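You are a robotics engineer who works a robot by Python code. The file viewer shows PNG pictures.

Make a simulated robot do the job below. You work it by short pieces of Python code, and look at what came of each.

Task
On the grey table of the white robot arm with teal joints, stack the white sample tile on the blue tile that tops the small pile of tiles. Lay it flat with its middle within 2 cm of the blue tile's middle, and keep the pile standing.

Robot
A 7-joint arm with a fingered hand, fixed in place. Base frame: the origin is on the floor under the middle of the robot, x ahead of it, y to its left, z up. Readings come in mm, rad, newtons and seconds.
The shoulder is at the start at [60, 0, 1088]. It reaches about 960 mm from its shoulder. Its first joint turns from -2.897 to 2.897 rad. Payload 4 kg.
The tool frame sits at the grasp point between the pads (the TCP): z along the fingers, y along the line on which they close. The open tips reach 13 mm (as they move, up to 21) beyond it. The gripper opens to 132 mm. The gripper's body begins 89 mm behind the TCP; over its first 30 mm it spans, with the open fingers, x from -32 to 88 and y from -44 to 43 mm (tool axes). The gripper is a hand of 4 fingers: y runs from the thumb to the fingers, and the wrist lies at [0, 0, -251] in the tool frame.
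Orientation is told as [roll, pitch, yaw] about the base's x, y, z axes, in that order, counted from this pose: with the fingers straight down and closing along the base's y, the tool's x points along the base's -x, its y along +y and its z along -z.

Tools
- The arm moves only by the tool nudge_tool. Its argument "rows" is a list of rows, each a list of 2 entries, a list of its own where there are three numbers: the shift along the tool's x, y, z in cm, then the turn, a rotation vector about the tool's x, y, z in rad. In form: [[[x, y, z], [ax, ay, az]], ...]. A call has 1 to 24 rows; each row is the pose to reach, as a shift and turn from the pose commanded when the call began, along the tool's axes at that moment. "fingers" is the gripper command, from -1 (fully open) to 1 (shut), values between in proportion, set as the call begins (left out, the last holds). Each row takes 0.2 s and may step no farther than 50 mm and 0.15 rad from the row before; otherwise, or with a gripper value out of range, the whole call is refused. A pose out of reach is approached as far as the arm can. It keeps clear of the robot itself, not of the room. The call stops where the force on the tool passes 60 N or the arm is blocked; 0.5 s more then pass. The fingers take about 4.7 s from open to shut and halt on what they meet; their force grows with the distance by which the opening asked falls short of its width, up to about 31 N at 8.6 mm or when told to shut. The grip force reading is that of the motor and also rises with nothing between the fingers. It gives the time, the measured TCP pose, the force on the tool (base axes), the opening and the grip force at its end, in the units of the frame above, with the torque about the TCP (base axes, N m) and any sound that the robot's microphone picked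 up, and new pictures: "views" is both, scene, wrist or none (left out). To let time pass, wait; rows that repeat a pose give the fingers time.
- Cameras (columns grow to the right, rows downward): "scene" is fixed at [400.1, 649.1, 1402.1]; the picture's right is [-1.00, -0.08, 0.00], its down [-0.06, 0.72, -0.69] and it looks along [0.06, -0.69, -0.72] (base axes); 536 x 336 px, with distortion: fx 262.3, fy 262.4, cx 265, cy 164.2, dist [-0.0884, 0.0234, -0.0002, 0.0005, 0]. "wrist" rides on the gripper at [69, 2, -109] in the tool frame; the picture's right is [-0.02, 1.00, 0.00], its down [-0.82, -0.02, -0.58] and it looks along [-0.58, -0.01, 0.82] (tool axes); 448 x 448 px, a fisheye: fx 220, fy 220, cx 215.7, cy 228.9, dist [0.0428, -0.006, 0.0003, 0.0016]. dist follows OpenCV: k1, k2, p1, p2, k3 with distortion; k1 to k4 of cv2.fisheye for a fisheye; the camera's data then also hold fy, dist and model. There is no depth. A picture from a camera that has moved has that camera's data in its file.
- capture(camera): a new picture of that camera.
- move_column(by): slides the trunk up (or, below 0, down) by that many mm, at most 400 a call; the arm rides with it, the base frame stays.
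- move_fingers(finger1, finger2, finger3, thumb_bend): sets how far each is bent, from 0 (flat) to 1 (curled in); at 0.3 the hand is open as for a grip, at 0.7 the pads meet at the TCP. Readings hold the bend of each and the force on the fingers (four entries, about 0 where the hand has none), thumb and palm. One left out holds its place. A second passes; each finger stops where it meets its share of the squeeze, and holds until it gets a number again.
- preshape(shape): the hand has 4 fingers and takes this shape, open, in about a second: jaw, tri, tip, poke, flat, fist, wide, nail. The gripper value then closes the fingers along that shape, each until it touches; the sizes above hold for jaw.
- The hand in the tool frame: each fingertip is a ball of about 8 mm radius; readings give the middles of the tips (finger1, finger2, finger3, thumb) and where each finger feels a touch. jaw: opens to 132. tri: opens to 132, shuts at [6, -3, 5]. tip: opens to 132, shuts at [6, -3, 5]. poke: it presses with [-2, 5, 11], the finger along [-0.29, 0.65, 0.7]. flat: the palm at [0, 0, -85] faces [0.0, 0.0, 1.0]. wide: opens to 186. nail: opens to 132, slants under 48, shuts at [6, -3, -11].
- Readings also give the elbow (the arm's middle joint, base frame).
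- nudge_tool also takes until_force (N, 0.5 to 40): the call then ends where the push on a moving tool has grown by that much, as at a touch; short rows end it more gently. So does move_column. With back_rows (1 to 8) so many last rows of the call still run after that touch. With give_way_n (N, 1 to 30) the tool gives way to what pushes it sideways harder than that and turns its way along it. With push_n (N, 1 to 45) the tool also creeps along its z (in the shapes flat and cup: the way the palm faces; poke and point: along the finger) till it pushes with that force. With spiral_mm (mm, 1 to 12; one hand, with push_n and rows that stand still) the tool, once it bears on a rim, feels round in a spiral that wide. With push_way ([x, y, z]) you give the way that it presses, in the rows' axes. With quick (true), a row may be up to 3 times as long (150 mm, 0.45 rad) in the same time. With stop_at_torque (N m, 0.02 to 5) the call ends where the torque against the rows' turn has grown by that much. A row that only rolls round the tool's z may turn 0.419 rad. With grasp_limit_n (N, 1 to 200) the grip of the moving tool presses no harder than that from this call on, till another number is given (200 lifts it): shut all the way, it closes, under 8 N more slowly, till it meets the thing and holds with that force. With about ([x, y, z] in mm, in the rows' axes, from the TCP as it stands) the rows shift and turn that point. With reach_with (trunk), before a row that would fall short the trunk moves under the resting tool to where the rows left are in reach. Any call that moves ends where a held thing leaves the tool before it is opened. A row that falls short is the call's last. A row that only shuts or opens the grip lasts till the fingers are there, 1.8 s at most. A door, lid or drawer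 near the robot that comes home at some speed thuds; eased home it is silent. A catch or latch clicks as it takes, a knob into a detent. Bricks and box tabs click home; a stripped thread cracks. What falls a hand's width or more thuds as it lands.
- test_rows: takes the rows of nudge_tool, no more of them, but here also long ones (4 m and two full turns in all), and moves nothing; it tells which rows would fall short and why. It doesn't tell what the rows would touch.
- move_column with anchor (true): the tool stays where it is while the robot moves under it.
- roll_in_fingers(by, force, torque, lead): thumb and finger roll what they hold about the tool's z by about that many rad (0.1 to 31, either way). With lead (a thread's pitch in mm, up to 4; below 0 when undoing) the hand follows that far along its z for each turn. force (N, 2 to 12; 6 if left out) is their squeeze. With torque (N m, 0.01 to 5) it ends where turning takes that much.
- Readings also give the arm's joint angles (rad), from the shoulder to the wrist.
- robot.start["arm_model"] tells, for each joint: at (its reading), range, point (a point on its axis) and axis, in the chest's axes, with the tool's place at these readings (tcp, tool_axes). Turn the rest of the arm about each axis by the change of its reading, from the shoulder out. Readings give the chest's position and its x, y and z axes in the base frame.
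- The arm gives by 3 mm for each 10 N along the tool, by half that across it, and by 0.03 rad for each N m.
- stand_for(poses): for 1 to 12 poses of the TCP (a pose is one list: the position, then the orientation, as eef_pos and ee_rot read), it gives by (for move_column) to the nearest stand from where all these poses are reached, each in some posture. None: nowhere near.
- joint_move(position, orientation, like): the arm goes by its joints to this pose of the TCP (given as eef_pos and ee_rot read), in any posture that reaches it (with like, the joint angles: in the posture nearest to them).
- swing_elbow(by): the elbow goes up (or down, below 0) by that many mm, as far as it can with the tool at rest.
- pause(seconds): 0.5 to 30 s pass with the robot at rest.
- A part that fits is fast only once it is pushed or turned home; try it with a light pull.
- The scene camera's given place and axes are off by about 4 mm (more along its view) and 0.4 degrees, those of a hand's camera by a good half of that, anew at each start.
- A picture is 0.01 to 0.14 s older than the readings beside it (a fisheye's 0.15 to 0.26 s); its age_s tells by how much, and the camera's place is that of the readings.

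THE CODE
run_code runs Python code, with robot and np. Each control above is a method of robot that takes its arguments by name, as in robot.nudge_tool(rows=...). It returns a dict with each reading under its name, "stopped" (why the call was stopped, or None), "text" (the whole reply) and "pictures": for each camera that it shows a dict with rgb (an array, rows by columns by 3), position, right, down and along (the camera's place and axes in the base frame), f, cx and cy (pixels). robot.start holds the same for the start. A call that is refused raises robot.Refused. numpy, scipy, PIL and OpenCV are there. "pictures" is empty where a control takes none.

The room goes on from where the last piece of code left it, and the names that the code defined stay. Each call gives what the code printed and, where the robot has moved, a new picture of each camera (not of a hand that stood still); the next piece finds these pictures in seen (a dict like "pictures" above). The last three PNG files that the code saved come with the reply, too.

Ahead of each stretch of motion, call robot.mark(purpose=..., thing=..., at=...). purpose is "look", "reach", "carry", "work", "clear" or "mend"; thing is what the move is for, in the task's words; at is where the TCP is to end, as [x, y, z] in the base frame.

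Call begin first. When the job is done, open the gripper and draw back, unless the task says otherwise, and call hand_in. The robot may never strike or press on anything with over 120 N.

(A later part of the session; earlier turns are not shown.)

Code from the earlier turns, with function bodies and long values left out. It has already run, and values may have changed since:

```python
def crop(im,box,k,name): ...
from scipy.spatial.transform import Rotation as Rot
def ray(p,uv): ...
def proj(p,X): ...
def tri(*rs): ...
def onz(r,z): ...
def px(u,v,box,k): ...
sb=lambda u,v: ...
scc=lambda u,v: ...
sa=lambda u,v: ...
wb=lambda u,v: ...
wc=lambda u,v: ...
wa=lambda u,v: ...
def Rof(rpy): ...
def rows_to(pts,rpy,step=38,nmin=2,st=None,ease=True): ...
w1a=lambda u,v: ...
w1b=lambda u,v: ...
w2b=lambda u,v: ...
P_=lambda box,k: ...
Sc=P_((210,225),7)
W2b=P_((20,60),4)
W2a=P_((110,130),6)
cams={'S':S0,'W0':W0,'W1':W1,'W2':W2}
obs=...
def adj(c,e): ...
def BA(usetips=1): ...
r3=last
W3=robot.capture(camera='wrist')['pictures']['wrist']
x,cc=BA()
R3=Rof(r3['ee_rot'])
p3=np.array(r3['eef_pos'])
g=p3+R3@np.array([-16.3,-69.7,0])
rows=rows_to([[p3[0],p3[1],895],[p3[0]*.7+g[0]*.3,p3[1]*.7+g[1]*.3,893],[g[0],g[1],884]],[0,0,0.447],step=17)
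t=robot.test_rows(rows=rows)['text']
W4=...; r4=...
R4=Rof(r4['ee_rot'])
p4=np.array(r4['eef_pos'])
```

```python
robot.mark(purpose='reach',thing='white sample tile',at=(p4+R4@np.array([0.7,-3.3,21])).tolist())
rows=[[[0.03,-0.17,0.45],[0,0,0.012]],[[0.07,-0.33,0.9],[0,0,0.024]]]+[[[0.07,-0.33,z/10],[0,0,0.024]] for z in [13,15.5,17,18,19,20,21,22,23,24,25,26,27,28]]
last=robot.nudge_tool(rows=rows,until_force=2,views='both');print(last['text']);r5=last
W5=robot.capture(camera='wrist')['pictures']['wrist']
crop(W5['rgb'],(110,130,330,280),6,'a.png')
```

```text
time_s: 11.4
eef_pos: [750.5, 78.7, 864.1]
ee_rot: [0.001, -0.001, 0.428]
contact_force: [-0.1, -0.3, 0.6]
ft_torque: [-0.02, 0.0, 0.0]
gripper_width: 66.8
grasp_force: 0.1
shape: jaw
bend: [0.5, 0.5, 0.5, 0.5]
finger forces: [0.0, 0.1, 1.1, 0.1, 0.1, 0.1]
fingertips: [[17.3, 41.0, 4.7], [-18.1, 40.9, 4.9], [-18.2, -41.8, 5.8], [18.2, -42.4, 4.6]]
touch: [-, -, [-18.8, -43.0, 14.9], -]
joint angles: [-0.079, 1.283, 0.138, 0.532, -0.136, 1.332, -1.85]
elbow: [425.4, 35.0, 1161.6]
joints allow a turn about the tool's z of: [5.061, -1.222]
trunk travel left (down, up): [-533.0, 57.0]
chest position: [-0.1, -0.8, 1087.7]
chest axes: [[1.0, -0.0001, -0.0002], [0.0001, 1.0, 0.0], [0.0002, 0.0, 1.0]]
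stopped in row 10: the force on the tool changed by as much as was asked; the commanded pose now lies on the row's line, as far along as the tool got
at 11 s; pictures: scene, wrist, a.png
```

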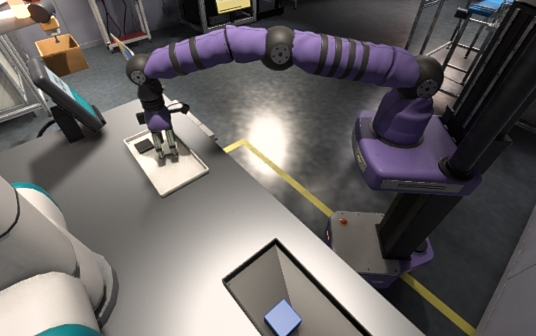

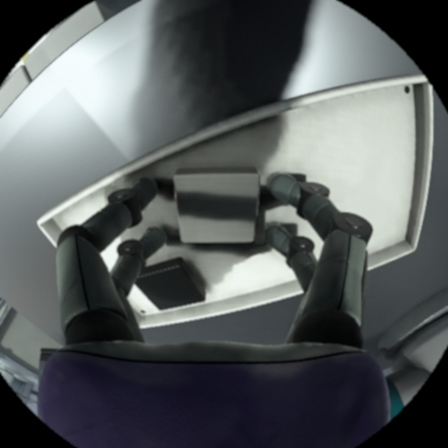

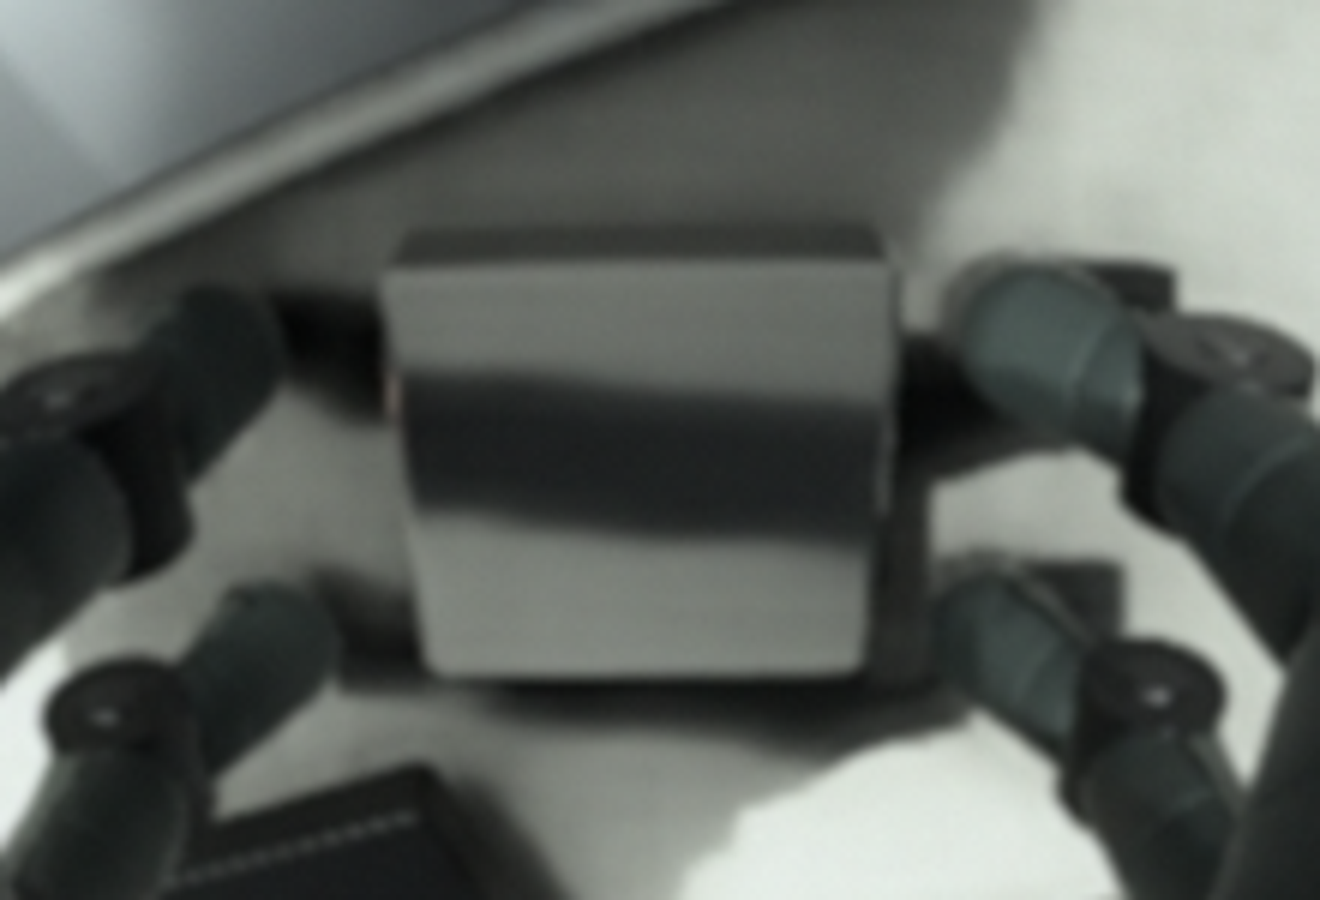

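```python
last=robot.nudge_tool(rows=[[[0,0,0],[0,0,0]]],fingers=1,grasp_limit_n=10,views='both');print(last['text']);r6=last
W6=robot.capture(camera='wrist')['pictures']['wrist']
crop(W6['rgb'],(110,130,330,280),6,'a.png')
for z in (870,875,880,885,890):
    C=np.array([onz(ray(cc['S'],Sc(*q)),z) for q in [(378,645),(515,513),(644,662)]]);print(z,(C[0]+C[2])/2,np.linalg.norm(np.diff(C,axis=0),axis=1),np.linalg.norm(C[0]-C[2])/2**.5,np.degrees(np.arctan2(*(C[0]-C[2])[1::-1])))
```

```text
time_s: 13.1
eef_pos: [750.4, 78.6, 863.8]
ee_rot: [0.001, 0.001, 0.428]
contact_force: [-0.1, 0.5, 0.3]
mean force: [0.07, 0.37, 0.51]
ft_torque: [-0.02, -0.01, 0.0]
gripper_width: 44.6
grasp_force: 10.2
shape: jaw
bend: [0.56, 0.56, 0.57, 0.57]
finger forces: [8.7, 8.4, 8.3, 0.0, 8.8, 0.0]
fingertips: [[18.1, 32.2, 5.1], [-18.0, 30.3, 4.2], [-18.5, -30.0, 5.5], [17.3, -28.8, 5.1]]
touch: [[18.1, 25.7, 5.4], [-18.7, 24.9, 4.9], [-17.5, -25.5, 5.7], [18.0, -24.8, 4.4]]
joint angles: [-0.079, 1.285, 0.138, 0.531, -0.136, 1.333, -1.852]
elbow: [420.9, 33.7, 1158.0]
joints allow a turn about the tool's z of: [5.061, -1.222]
trunk travel left (down, up): [-533.0, 57.0]
chest position: [-0.0, -0.8, 1087.7]
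chest axes: [[1.0, -0.0002, -0.0002], [0.0002, 1.0, 0.0], [0.0002, 0.0, 1.0]]
870 [381.2 525.9 870. ] [50.2 49.8] 49.33135382103259 1.0583730207905446
875 [381.4 527.1 875. ] [49.8 49.3] 48.86797249847489 1.0583730207905147
880 [381.6 528.2 880. ] [49.3 48.8] 48.404591175917226 1.0583730207904831
885 [381.8 529.4 885. ] [48.8 48.4] 47.94120985335956 1.0583730207905473
890 [382.  530.5 890. ] [48.3 47.9] 47.477828530801894 1.0583730207905155
at 13 s; pictures: scene, wrist, a.png
```

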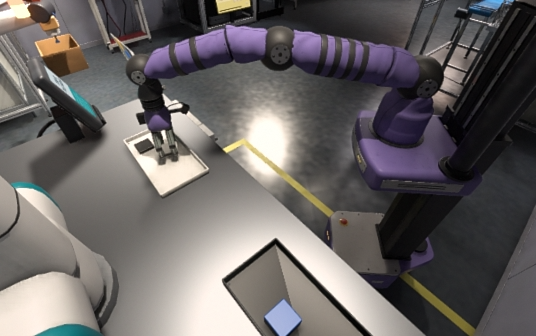

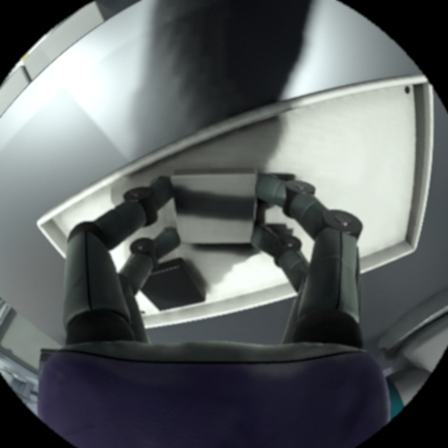

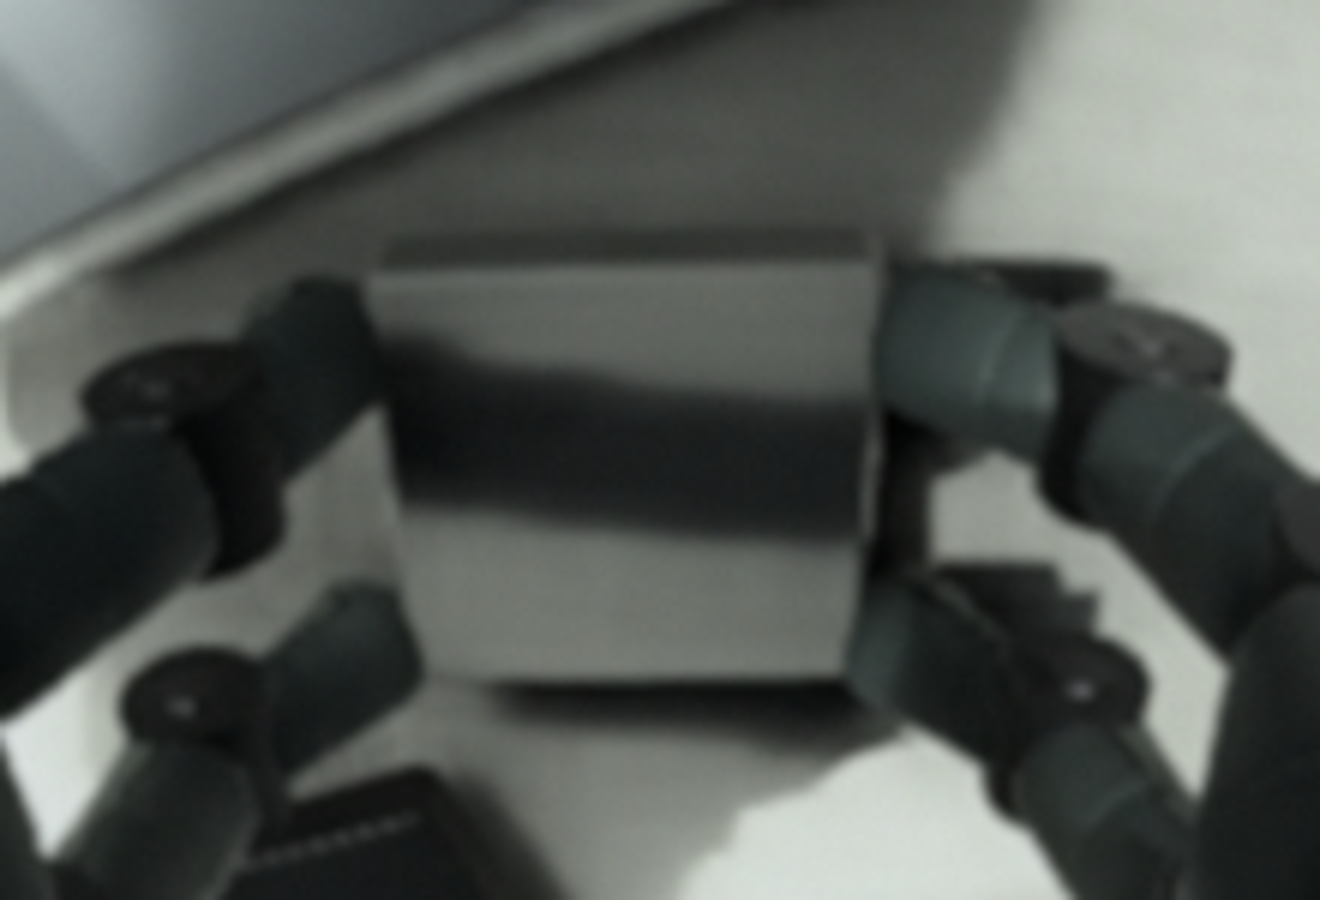

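```python
from math import comb
def rows2(pts,rpy,n,st,e=0.85):
    p0=np.array(st['eef_pos'],float);Ra=Rof(st['ee_rot']);rv=Rot.from_matrix(Ra.T@Rof(rpy)).as_rotvec()
    C=np.vstack([p0,np.atleast_2d(pts)]);t=np.linspace(0,1,400);m=len(C)-1
    P=sum(comb(m,i)*((1-t)**(m-i)*t**i)[:,None]*C[i] for i in range(m+1))
    L=np.r_[0,np.cumsum(np.linalg.norm(np.diff(P,axis=0),axis=1))]
    u=np.arange(1,n+1)/n;u=(1-e)*u+e*(3*u**2-2*u**3)
    Q=np.array([[np.interp(a*L[-1],L,P[:,i]) for i in range(3)] for a in u])
    return [[(Ra.T@(q-p0)/10).tolist(),(rv*a).tolist()] for q,a in zip(Q,u)],Q
yp=np.radians(46)
rows,Q=rows2([[745,82,985],[520,360,985],[399,508,945]],[0,0,yp],22,last)
print(Q[:6],np.linalg.norm(np.diff(Q,axis=0),axis=1).max())
t=robot.test_rows(rows=rows)['text'];print(t)
if t.startswith('every row'):
    robot.mark(purpose='carry',thing='white sample tile',at=[381,527,892])
    last=robot.nudge_tool(rows=rows,views='both');print(last['text']);r7=last
    W7=robot.capture(camera='wrist')['pictures']['wrist']
    crop(W7['rgb'],(130,110,330,260),6,'a.png')
    S7=robot.capture(camera='scene')['pictures']['scene']
    crop(S7['rgb'],(210,225,380,336),7,'c.png')
```

```text
[[749.8  79.1 870.9]
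 [747.4  81.7 883.2]
 [741.5  88.6 898.6]
 [731.2 101.  914.3]
 [716.8 118.3 928.3]
 [699.3 139.6 940. ]] 38.54999310740977
every row is in reach
fingertips at the last pose, as now bent (base frame): [[365.0, 517.0, 938.0], [390.0, 543.0, 938.0], [433.0, 500.0, 939.0], [408.0, 474.0, 939.0]]
time_s: 18.0
eef_pos: [400.0, 508.5, 943.4]
ee_rot: [-0.004, -0.004, 0.795]
contact_force: [0.3, -0.2, -0.6]
ft_torque: [0.0, -0.02, -0.01]
gripper_width: 44.6
grasp_force: 9.9
shape: jaw
bend: [0.56, 0.56, 0.57, 0.57]
finger forces: [8.5, 8.5, 8.2, 0.1, 8.8, 0.0]
fingertips: [[18.1, 32.2, 5.1], [-18.0, 30.3, 4.2], [-18.5, -30.0, 5.5], [17.3, -28.8, 5.1]]
touch: [[18.7, 25.3, 4.9], [-18.0, 24.8, 5.3], [-17.6, -24.6, 4.4], [18.1, -25.4, 5.3]]
joint angles: [-0.836, 0.848, 0.276, 1.201, -0.236, 1.119, -1.243]
elbow: [252.7, 230.1, 1306.1]
joints allow a turn about the tool's z of: [4.887, -2.094]
trunk travel left (down, up): [-533.0, 57.0]
chest position: [-0.1, -0.8, 1087.8]
chest axes: [[1.0, -0.0001, -0.0001], [0.0001, 1.0, 0.0], [0.0001, 0.0, 1.0]]
at 18 s; pictures: scene, wrist, a.png, c.png
```

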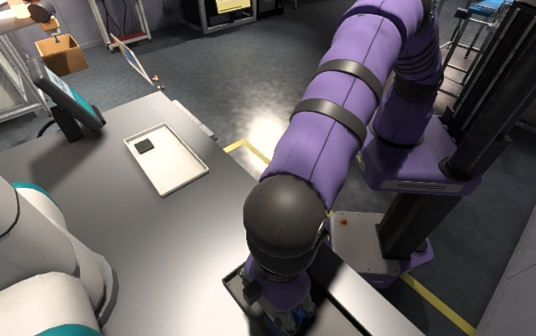

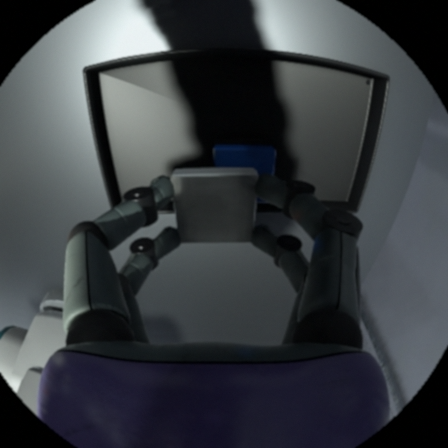

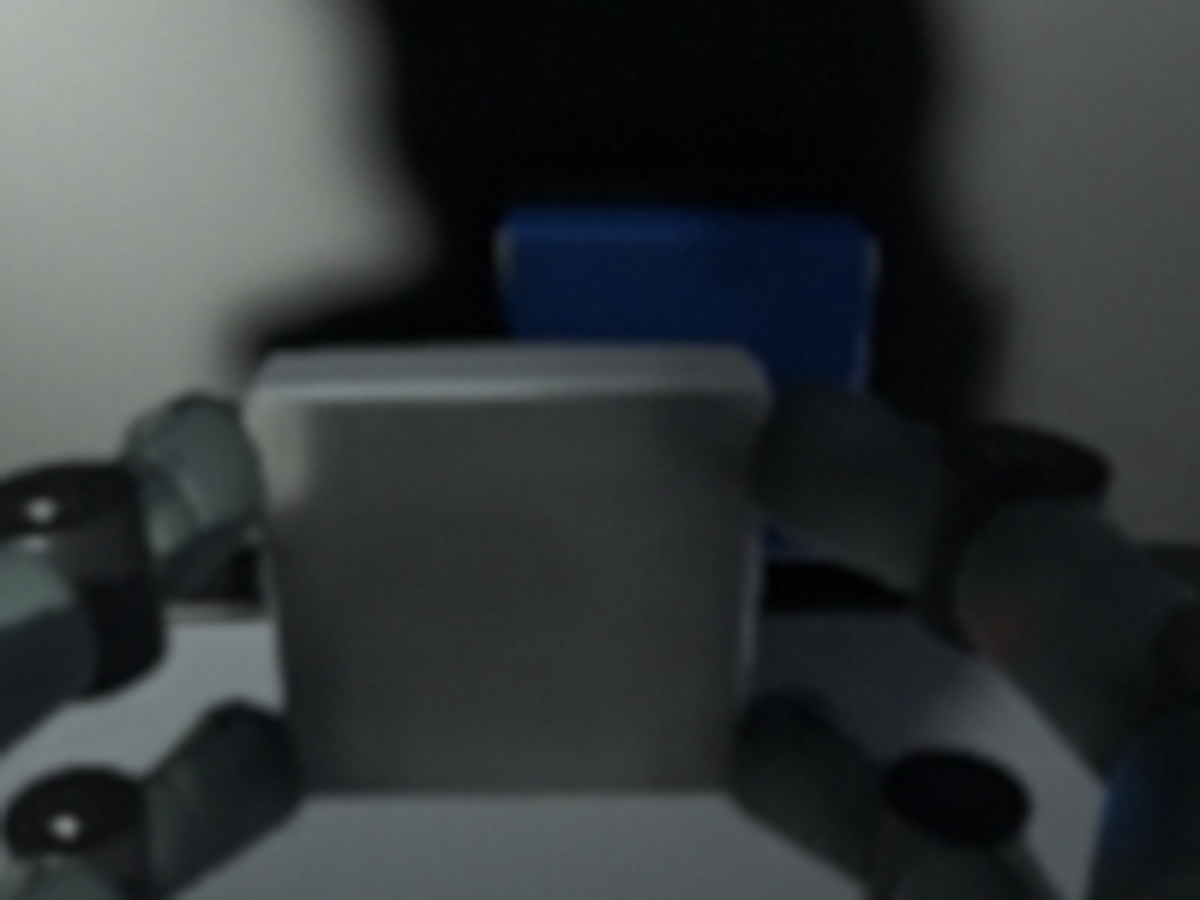

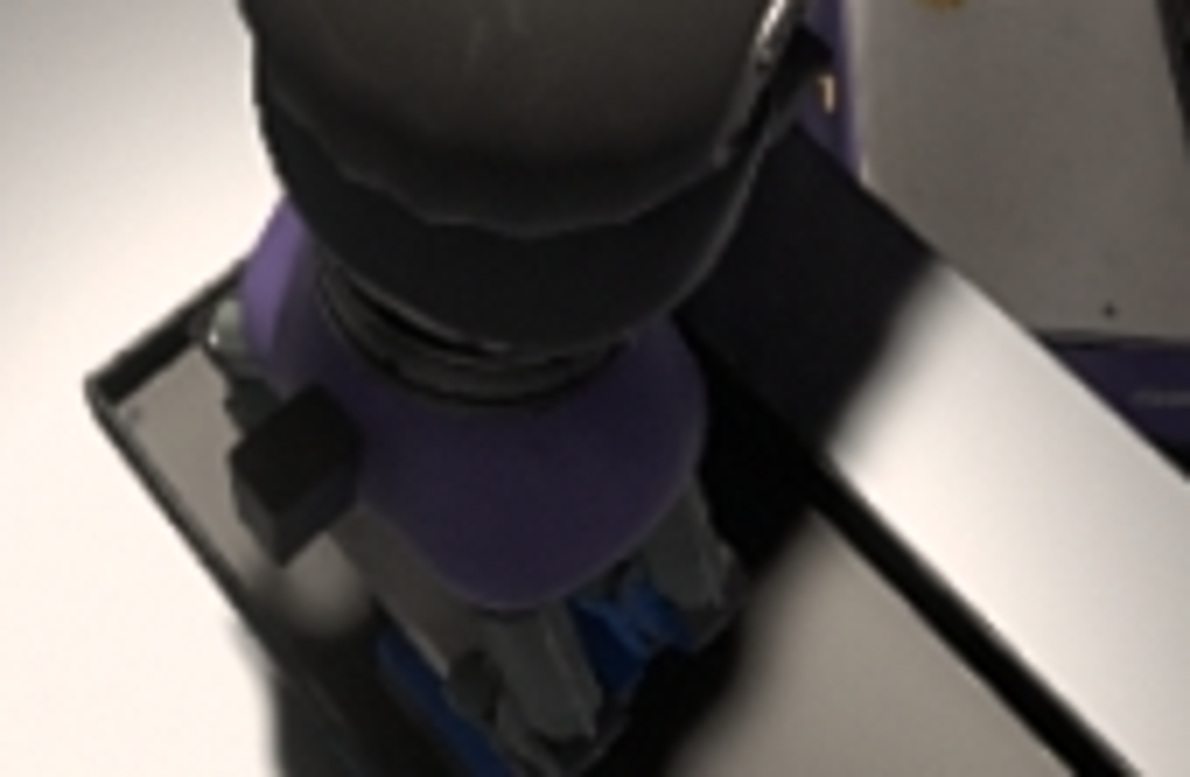

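```python
R7=Rof(r7['ee_rot']);p7=np.array(r7['eef_pos']);W7a=P_((130,110),6);c7=adj(W7,x[6:12])
print(tri(ray(c7,W7a(495,238)),ray(cc['S'],Sc(515,513))),tri(ray(c7,W7a(882,240)),ray(cc['S'],Sc(644,662))))
for z in (875,880,885,890):
    C=np.array([onz(ray(c7,W7a(*q)),z) for q in [(495,238),(882,240),(868,385),(790,563)]]);print(z,np.linalg.norm(C[0]-C[1]),((C-p7)@R7).round(1).tolist())
C=np.array([onz(ray(c7,W7a(*q)),p7[2]-4.5) for q in [(243,398),(770,388),(738,794),(295,797)]]);print(((C-p7)@R7).round(1).tolist(),((C-p7)@R7).mean(0))
a=(255*(W7['rgb']/255.)**0.45).astype(np.uint8);crop(a,(180,110,320,220),8,'a.png')
```

```text
(array([383.6, 491.9, 879. ]), [np.float64(1.9), np.float64(1.9)]) (array([347.5, 527.6, 880. ]), [np.float64(0.1), np.float64(0.1)])
875 54.027611905261146 [[21.9, -1.5, 68.3], [22.0, 52.5, 68.1], [-0.1, 52.6, 68.2], [-30.2, 43.3, 68.3]]
880 52.51993200176248 [[23.2, -1.5, 63.3], [23.3, 51.0, 63.1], [1.8, 51.1, 63.2], [-27.4, 42.1, 63.3]]
885 51.01225209826392 [[24.6, -1.4, 58.3], [24.7, 49.6, 58.1], [3.8, 49.7, 58.2], [-24.6, 40.9, 58.3]]
890 49.504572194765174 [[25.9, -1.3, 53.3], [26.0, 48.2, 53.1], [5.7, 48.2, 53.2], [-21.8, 39.8, 53.3]]
[[24.5, -24.8, 4.5], [24.4, 24.7, 4.3], [-24.5, 25.2, 4.5], [-23.8, -25.2, 4.7]] [ 0.2 -0.   4.5]
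at 18 s; pictures: a.png
```

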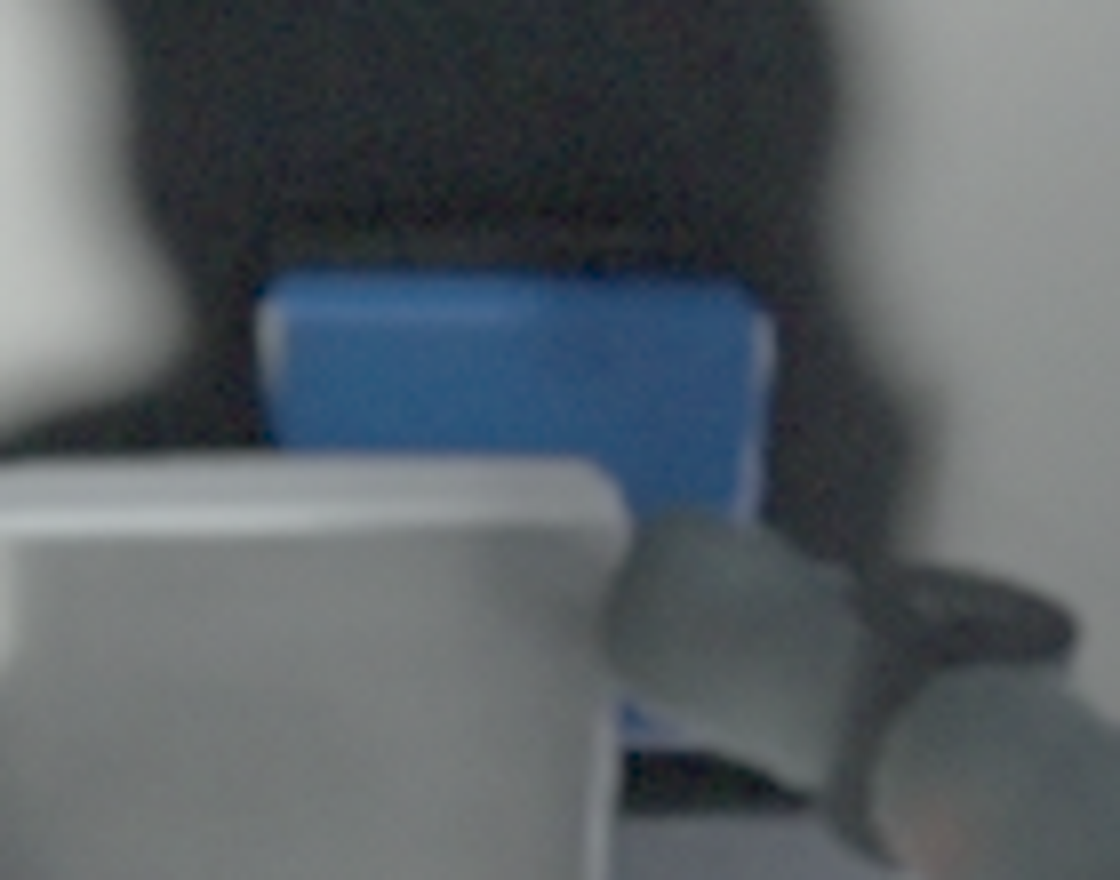

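```python
tgt=p7+R7@np.array([0,24,44]);print(tgt)
robot.mark(purpose='carry',thing='white sample tile',at=tgt.tolist())
rows=[[[0,y/10,z/10],[0,0,0]] for y,z in [(6,3),(14,10),(20,19),(23,27),(24,32)]]
last=robot.nudge_tool(rows=rows,views='both');print(last['text']);r8=last
W8=robot.capture(camera='wrist')['pictures']['wrist']
a=(255*(W8['rgb']/255.)**0.5).astype(np.uint8);crop(a,(130,110,330,260),6,'a.png')
```

```text
[383.1 525.3 899.3]
time_s: 19.4
eef_pos: [382.2, 525.5, 910.5]
ee_rot: [-0.004, -0.004, 0.795]
contact_force: [-0.2, 0.2, 0.0]
ft_torque: [0.01, -0.01, -0.02]
gripper_width: 44.6
grasp_force: 10.2
shape: jaw
bend: [0.56, 0.56, 0.57, 0.57]
finger forces: [8.5, 8.5, 8.2, 0.1, 8.8, 0.0]
fingertips: [[18.1, 32.2, 5.1], [-18.0, 30.3, 4.2], [-18.5, -30.0, 5.5], [17.3, -28.8, 5.1]]
touch: [[17.9, 25.1, 5.3], [-17.6, 25.6, 4.3], [-17.8, -24.6, 5.1], [18.4, -25.0, 5.4]]
joint angles: [-0.892, 0.897, 0.243, 1.204, -0.223, 1.065, -1.213]
elbow: [246.9, 251.0, 1291.0]
joints allow a turn about the tool's z of: [4.887, -2.094]
trunk travel left (down, up): [-533.0, 57.0]
chest position: [-0.1, -0.7, 1087.9]
chest axes: [[1.0, -0.0001, -0.0002], [0.0001, 1.0, -0.0001], [0.0002, 0.0001, 1.0]]
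at 19 s; pictures: scene, wrist, a.png
```

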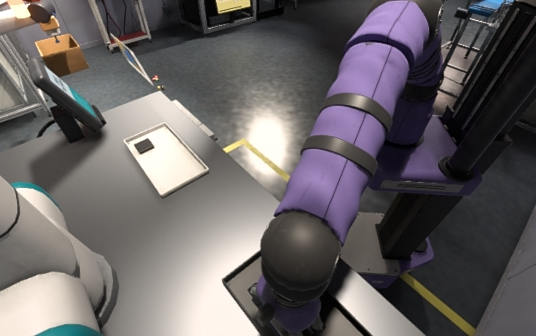

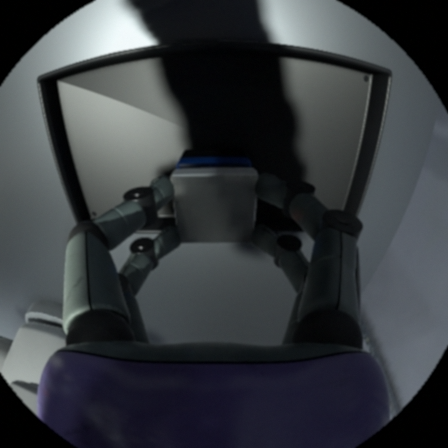

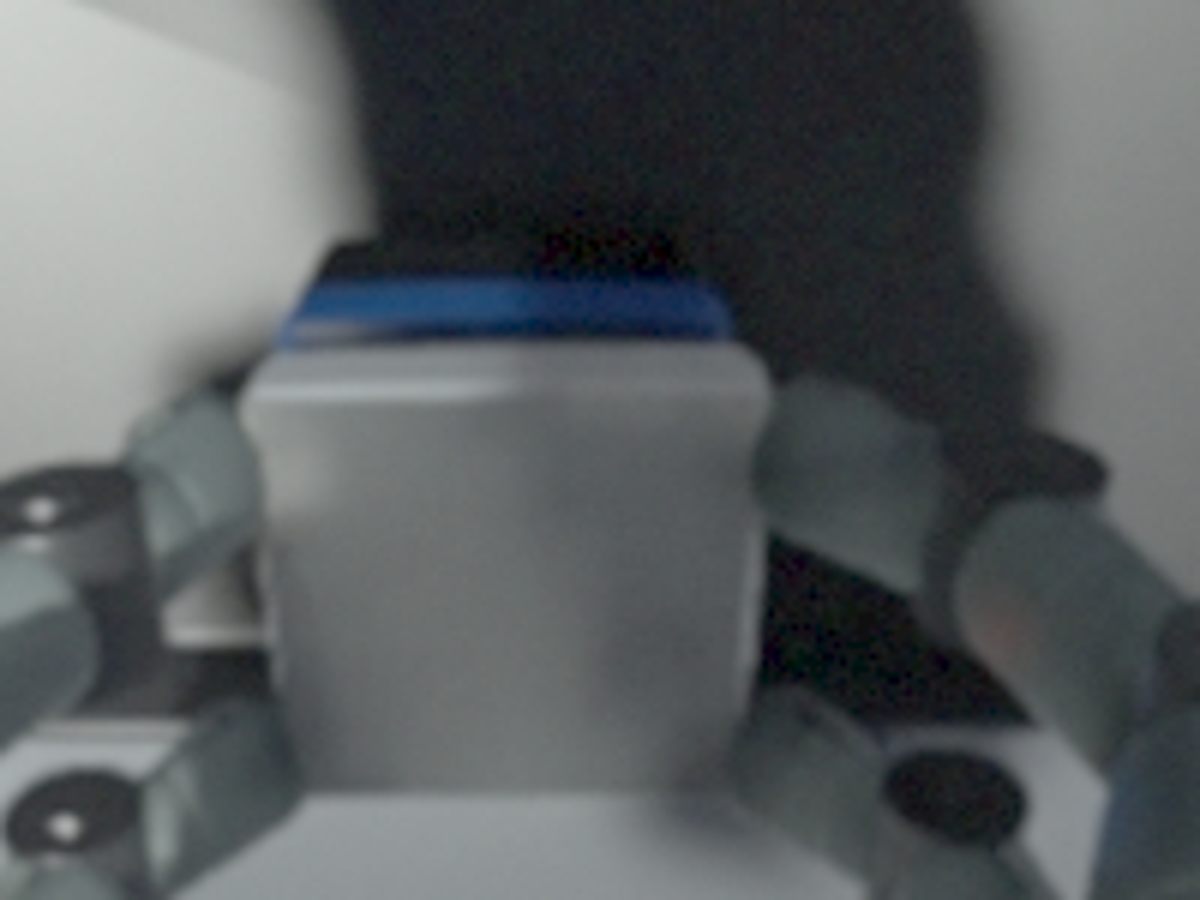

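```python
zs=[2.5,4.5]+list(np.arange(5.8,24,1.2))
last=robot.nudge_tool(rows=[[[0,0,z/10],[0,0,0]] for z in zs],until_force=2,views='both');print(last['text']);r9=last
W9=robot.capture(camera='wrist')['pictures']['wrist']
a=(255*(W9['rgb']/255.)**0.5).astype(np.uint8);crop(a,(130,110,330,260),6,'a.png')
```

```text
time_s: 22.0
eef_pos: [381.8, 525.3, 899.4]
ee_rot: [-0.004, -0.004, 0.795]
contact_force: [0.3, -0.8, 1.7]
ft_torque: [-0.01, 0.03, -0.01]
gripper_width: 44.6
grasp_force: 10.5
shape: jaw
bend: [0.56, 0.56, 0.57, 0.57]
finger forces: [8.7, 8.5, 8.2, 0.1, 9.0, 0.1]
fingertips: [[18.1, 32.2, 5.1], [-18.0, 30.3, 4.2], [-18.5, -30.0, 5.5], [17.3, -28.8, 5.1]]
touch: [[17.9, 24.3, 5.3], [-18.4, 25.1, 5.4], [-18.2, -24.3, 6.0], [18.2, -24.5, 5.1]]
joint angles: [-0.892, 0.913, 0.243, 1.211, -0.227, 1.042, -1.21]
elbow: [248.2, 251.5, 1288.8]
joints allow a turn about the tool's z of: [4.887, -2.094]
trunk travel left (down, up): [-533.0, 57.0]
chest position: [-0.1, -0.7, 1087.9]
chest axes: [[1.0, -0.0001, -0.0001], [0.0001, 1.0, -0.0001], [0.0001, 0.0001, 1.0]]
stopped in row 11: the force on the tool changed by as much as was asked; the commanded pose now lies on the row's line, as far along as the tool got
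at 22 s; pictures: scene, wrist, a.png
```

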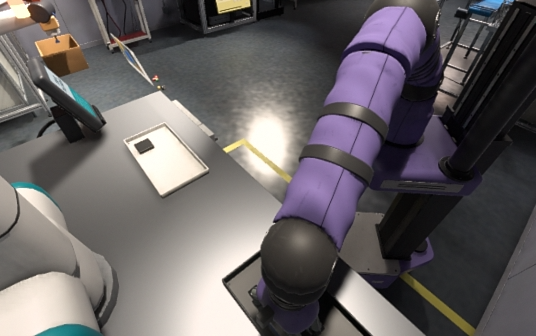

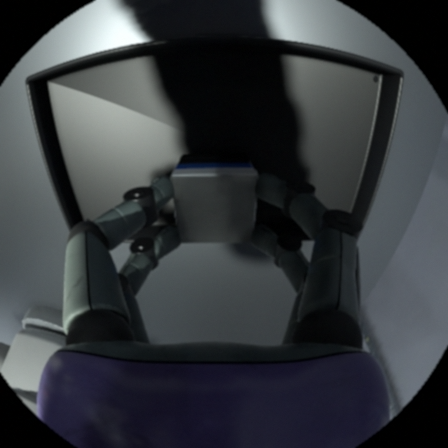

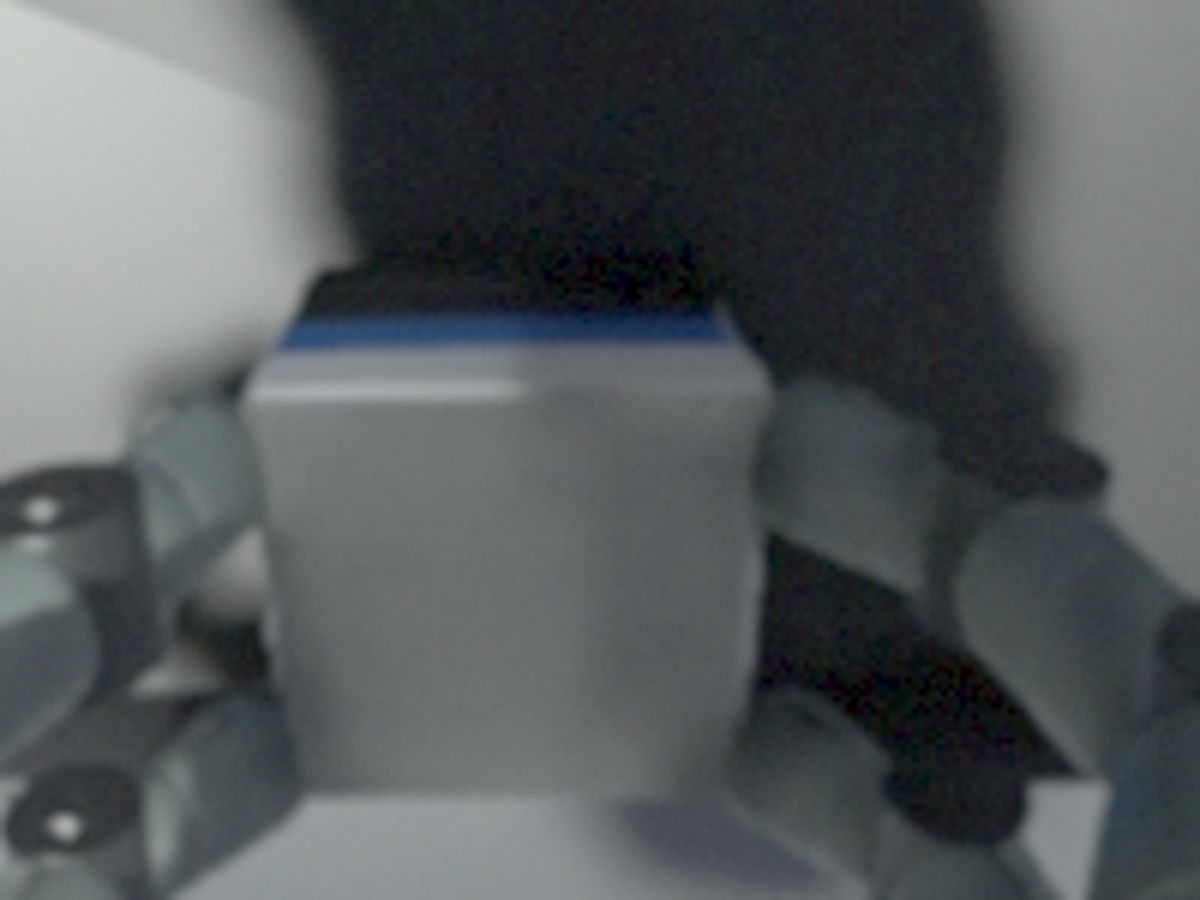

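```python
robot.mark(purpose='clear',thing='white sample tile',at=[400,440,1010])
last=robot.nudge_tool(rows=[[[0,0,0],[0,0,0]]],fingers=-0.15,views='wrist');print(last['text'])
if last['gripper_width']>66 and max(last['finger forces'])<0.6:
    rows,Q=rows2([[382,525,990],[400,440,1010]],last['ee_rot'],9,last,e=0.7)
    last=robot.nudge_tool(rows=rows,fingers=-1,views='both');print(last['text'])
WA=robot.capture(camera='wrist')['pictures']['wrist'];SA=robot.capture(camera='scene')['pictures']['scene']
crop(WA['rgb'],(200,90,340,220),8,'a.png');crop(SA['rgb'],(210,225,380,336),7,'c.png')
```

```text
time_s: 23.3
eef_pos: [381.9, 525.3, 898.9]
ee_rot: [-0.004, -0.004, 0.795]
contact_force: [0.6, -0.7, -0.1]
mean force: [-0.01, -0.09, 0.87]
ft_torque: [-0.01, 0.0, 0.0]
gripper_width: 74.7
grasp_force: 0.0
shape: jaw
bend: [0.47, 0.47, 0.48, 0.48]
finger forces: [0.0, 0.0, 0.0, 0.1, 0.0, 0.0]
fingertips: [[18.1, 46.1, 5.1], [-17.8, 45.4, 5.5], [-18.2, -45.5, 5.4], [17.6, -46.3, 5.2]]
joint angles: [-0.892, 0.913, 0.243, 1.213, -0.227, 1.04, -1.21]
elbow: [248.3, 252.0, 1286.1]
joints allow a turn about the tool's z of: [4.887, -2.094]
trunk travel left (down, up): [-533.0, 57.0]
chest position: [-0.1, -0.6, 1087.9]
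chest axes: [[1.0, -0.0001, -0.0002], [0.0001, 1.0, -0.0001], [0.0002, 0.0001, 1.0]]
time_s: 25.5
eef_pos: [401.5, 440.8, 1010.7]
ee_rot: [-0.003, -0.004, 0.797]
contact_force: [-1.1, 0.2, 0.7]
ft_torque: [0.05, 0.02, 0.0]
gripper_width: 132.0
grasp_force: 0.1
shape: jaw
bend: [0.3, 0.3, 0.3, 0.3]
finger forces: [0.1, 0.0, 0.0, 0.1, 0.0, 0.0]
fingertips: [[17.3, 74.6, 4.9], [-18.0, 74.0, 5.2], [-17.4, -73.1, 6.0], [18.3, -73.8, 4.8]]
joint angles: [-0.733, 0.621, 0.283, 1.412, -0.185, 1.129, -1.325]
elbow: [235.7, 171.1, 1370.0]
joints allow a turn about the tool's z of: [5.061, -2.094]
trunk travel left (down, up): [-533.0, 57.0]
chest position: [-0.1, -0.8, 1087.9]
chest axes: [[1.0, -0.0001, -0.0002], [0.0001, 1.0, 0.0], [0.0002, 0.0, 1.0]]
at 25 s; pictures: scene, wrist, a.png, c.png
```

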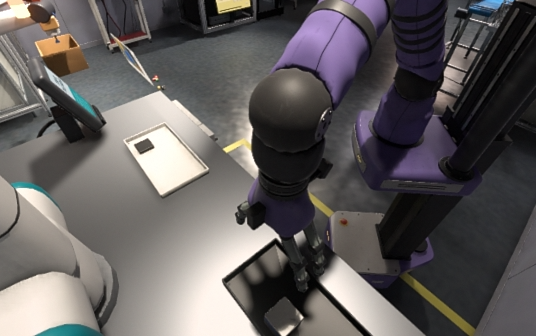

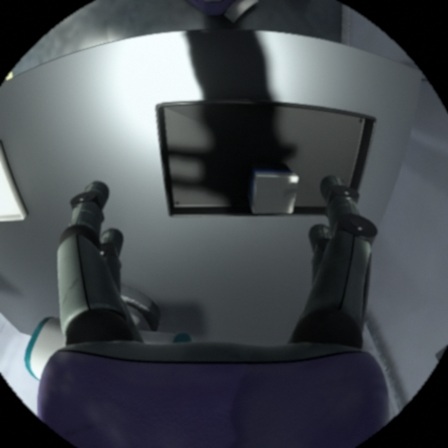

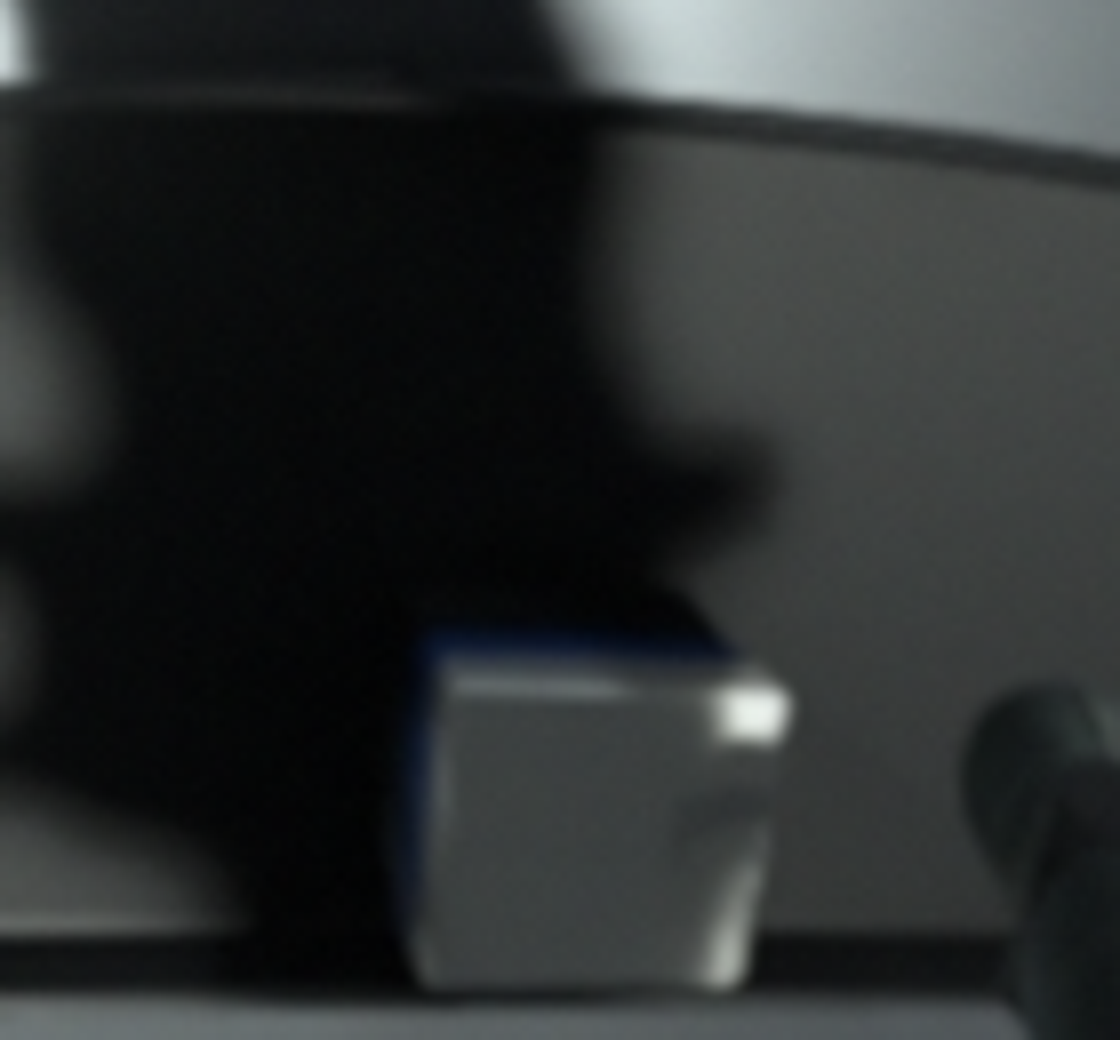

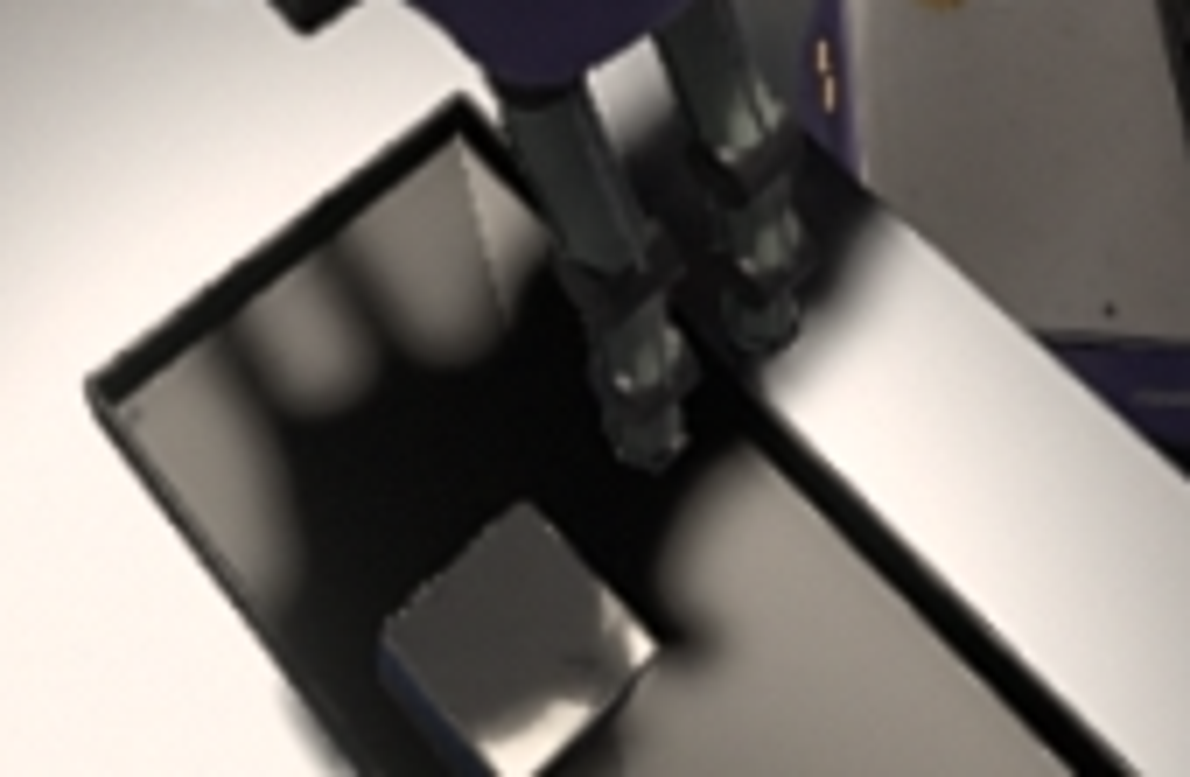

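```python
w=np.mean([onz(ray(cc['S'],Sc(*q)),894.5) for q in [(383,628),(660,650)]],0)
b=np.mean([onz(ray(cc['S'],Sc(*q)),885) for q in [(378,645),(644,662)]],0)
print(w,b,np.linalg.norm((w-b)[:2]))
```

```text
[379.8 528.  894.5] [381.8 529.4 885. ] 2.4999380370004016
at 25 s; pictures: none, as the robot has not moved
```

Request:
hand_in()

```text
Handed in.
```

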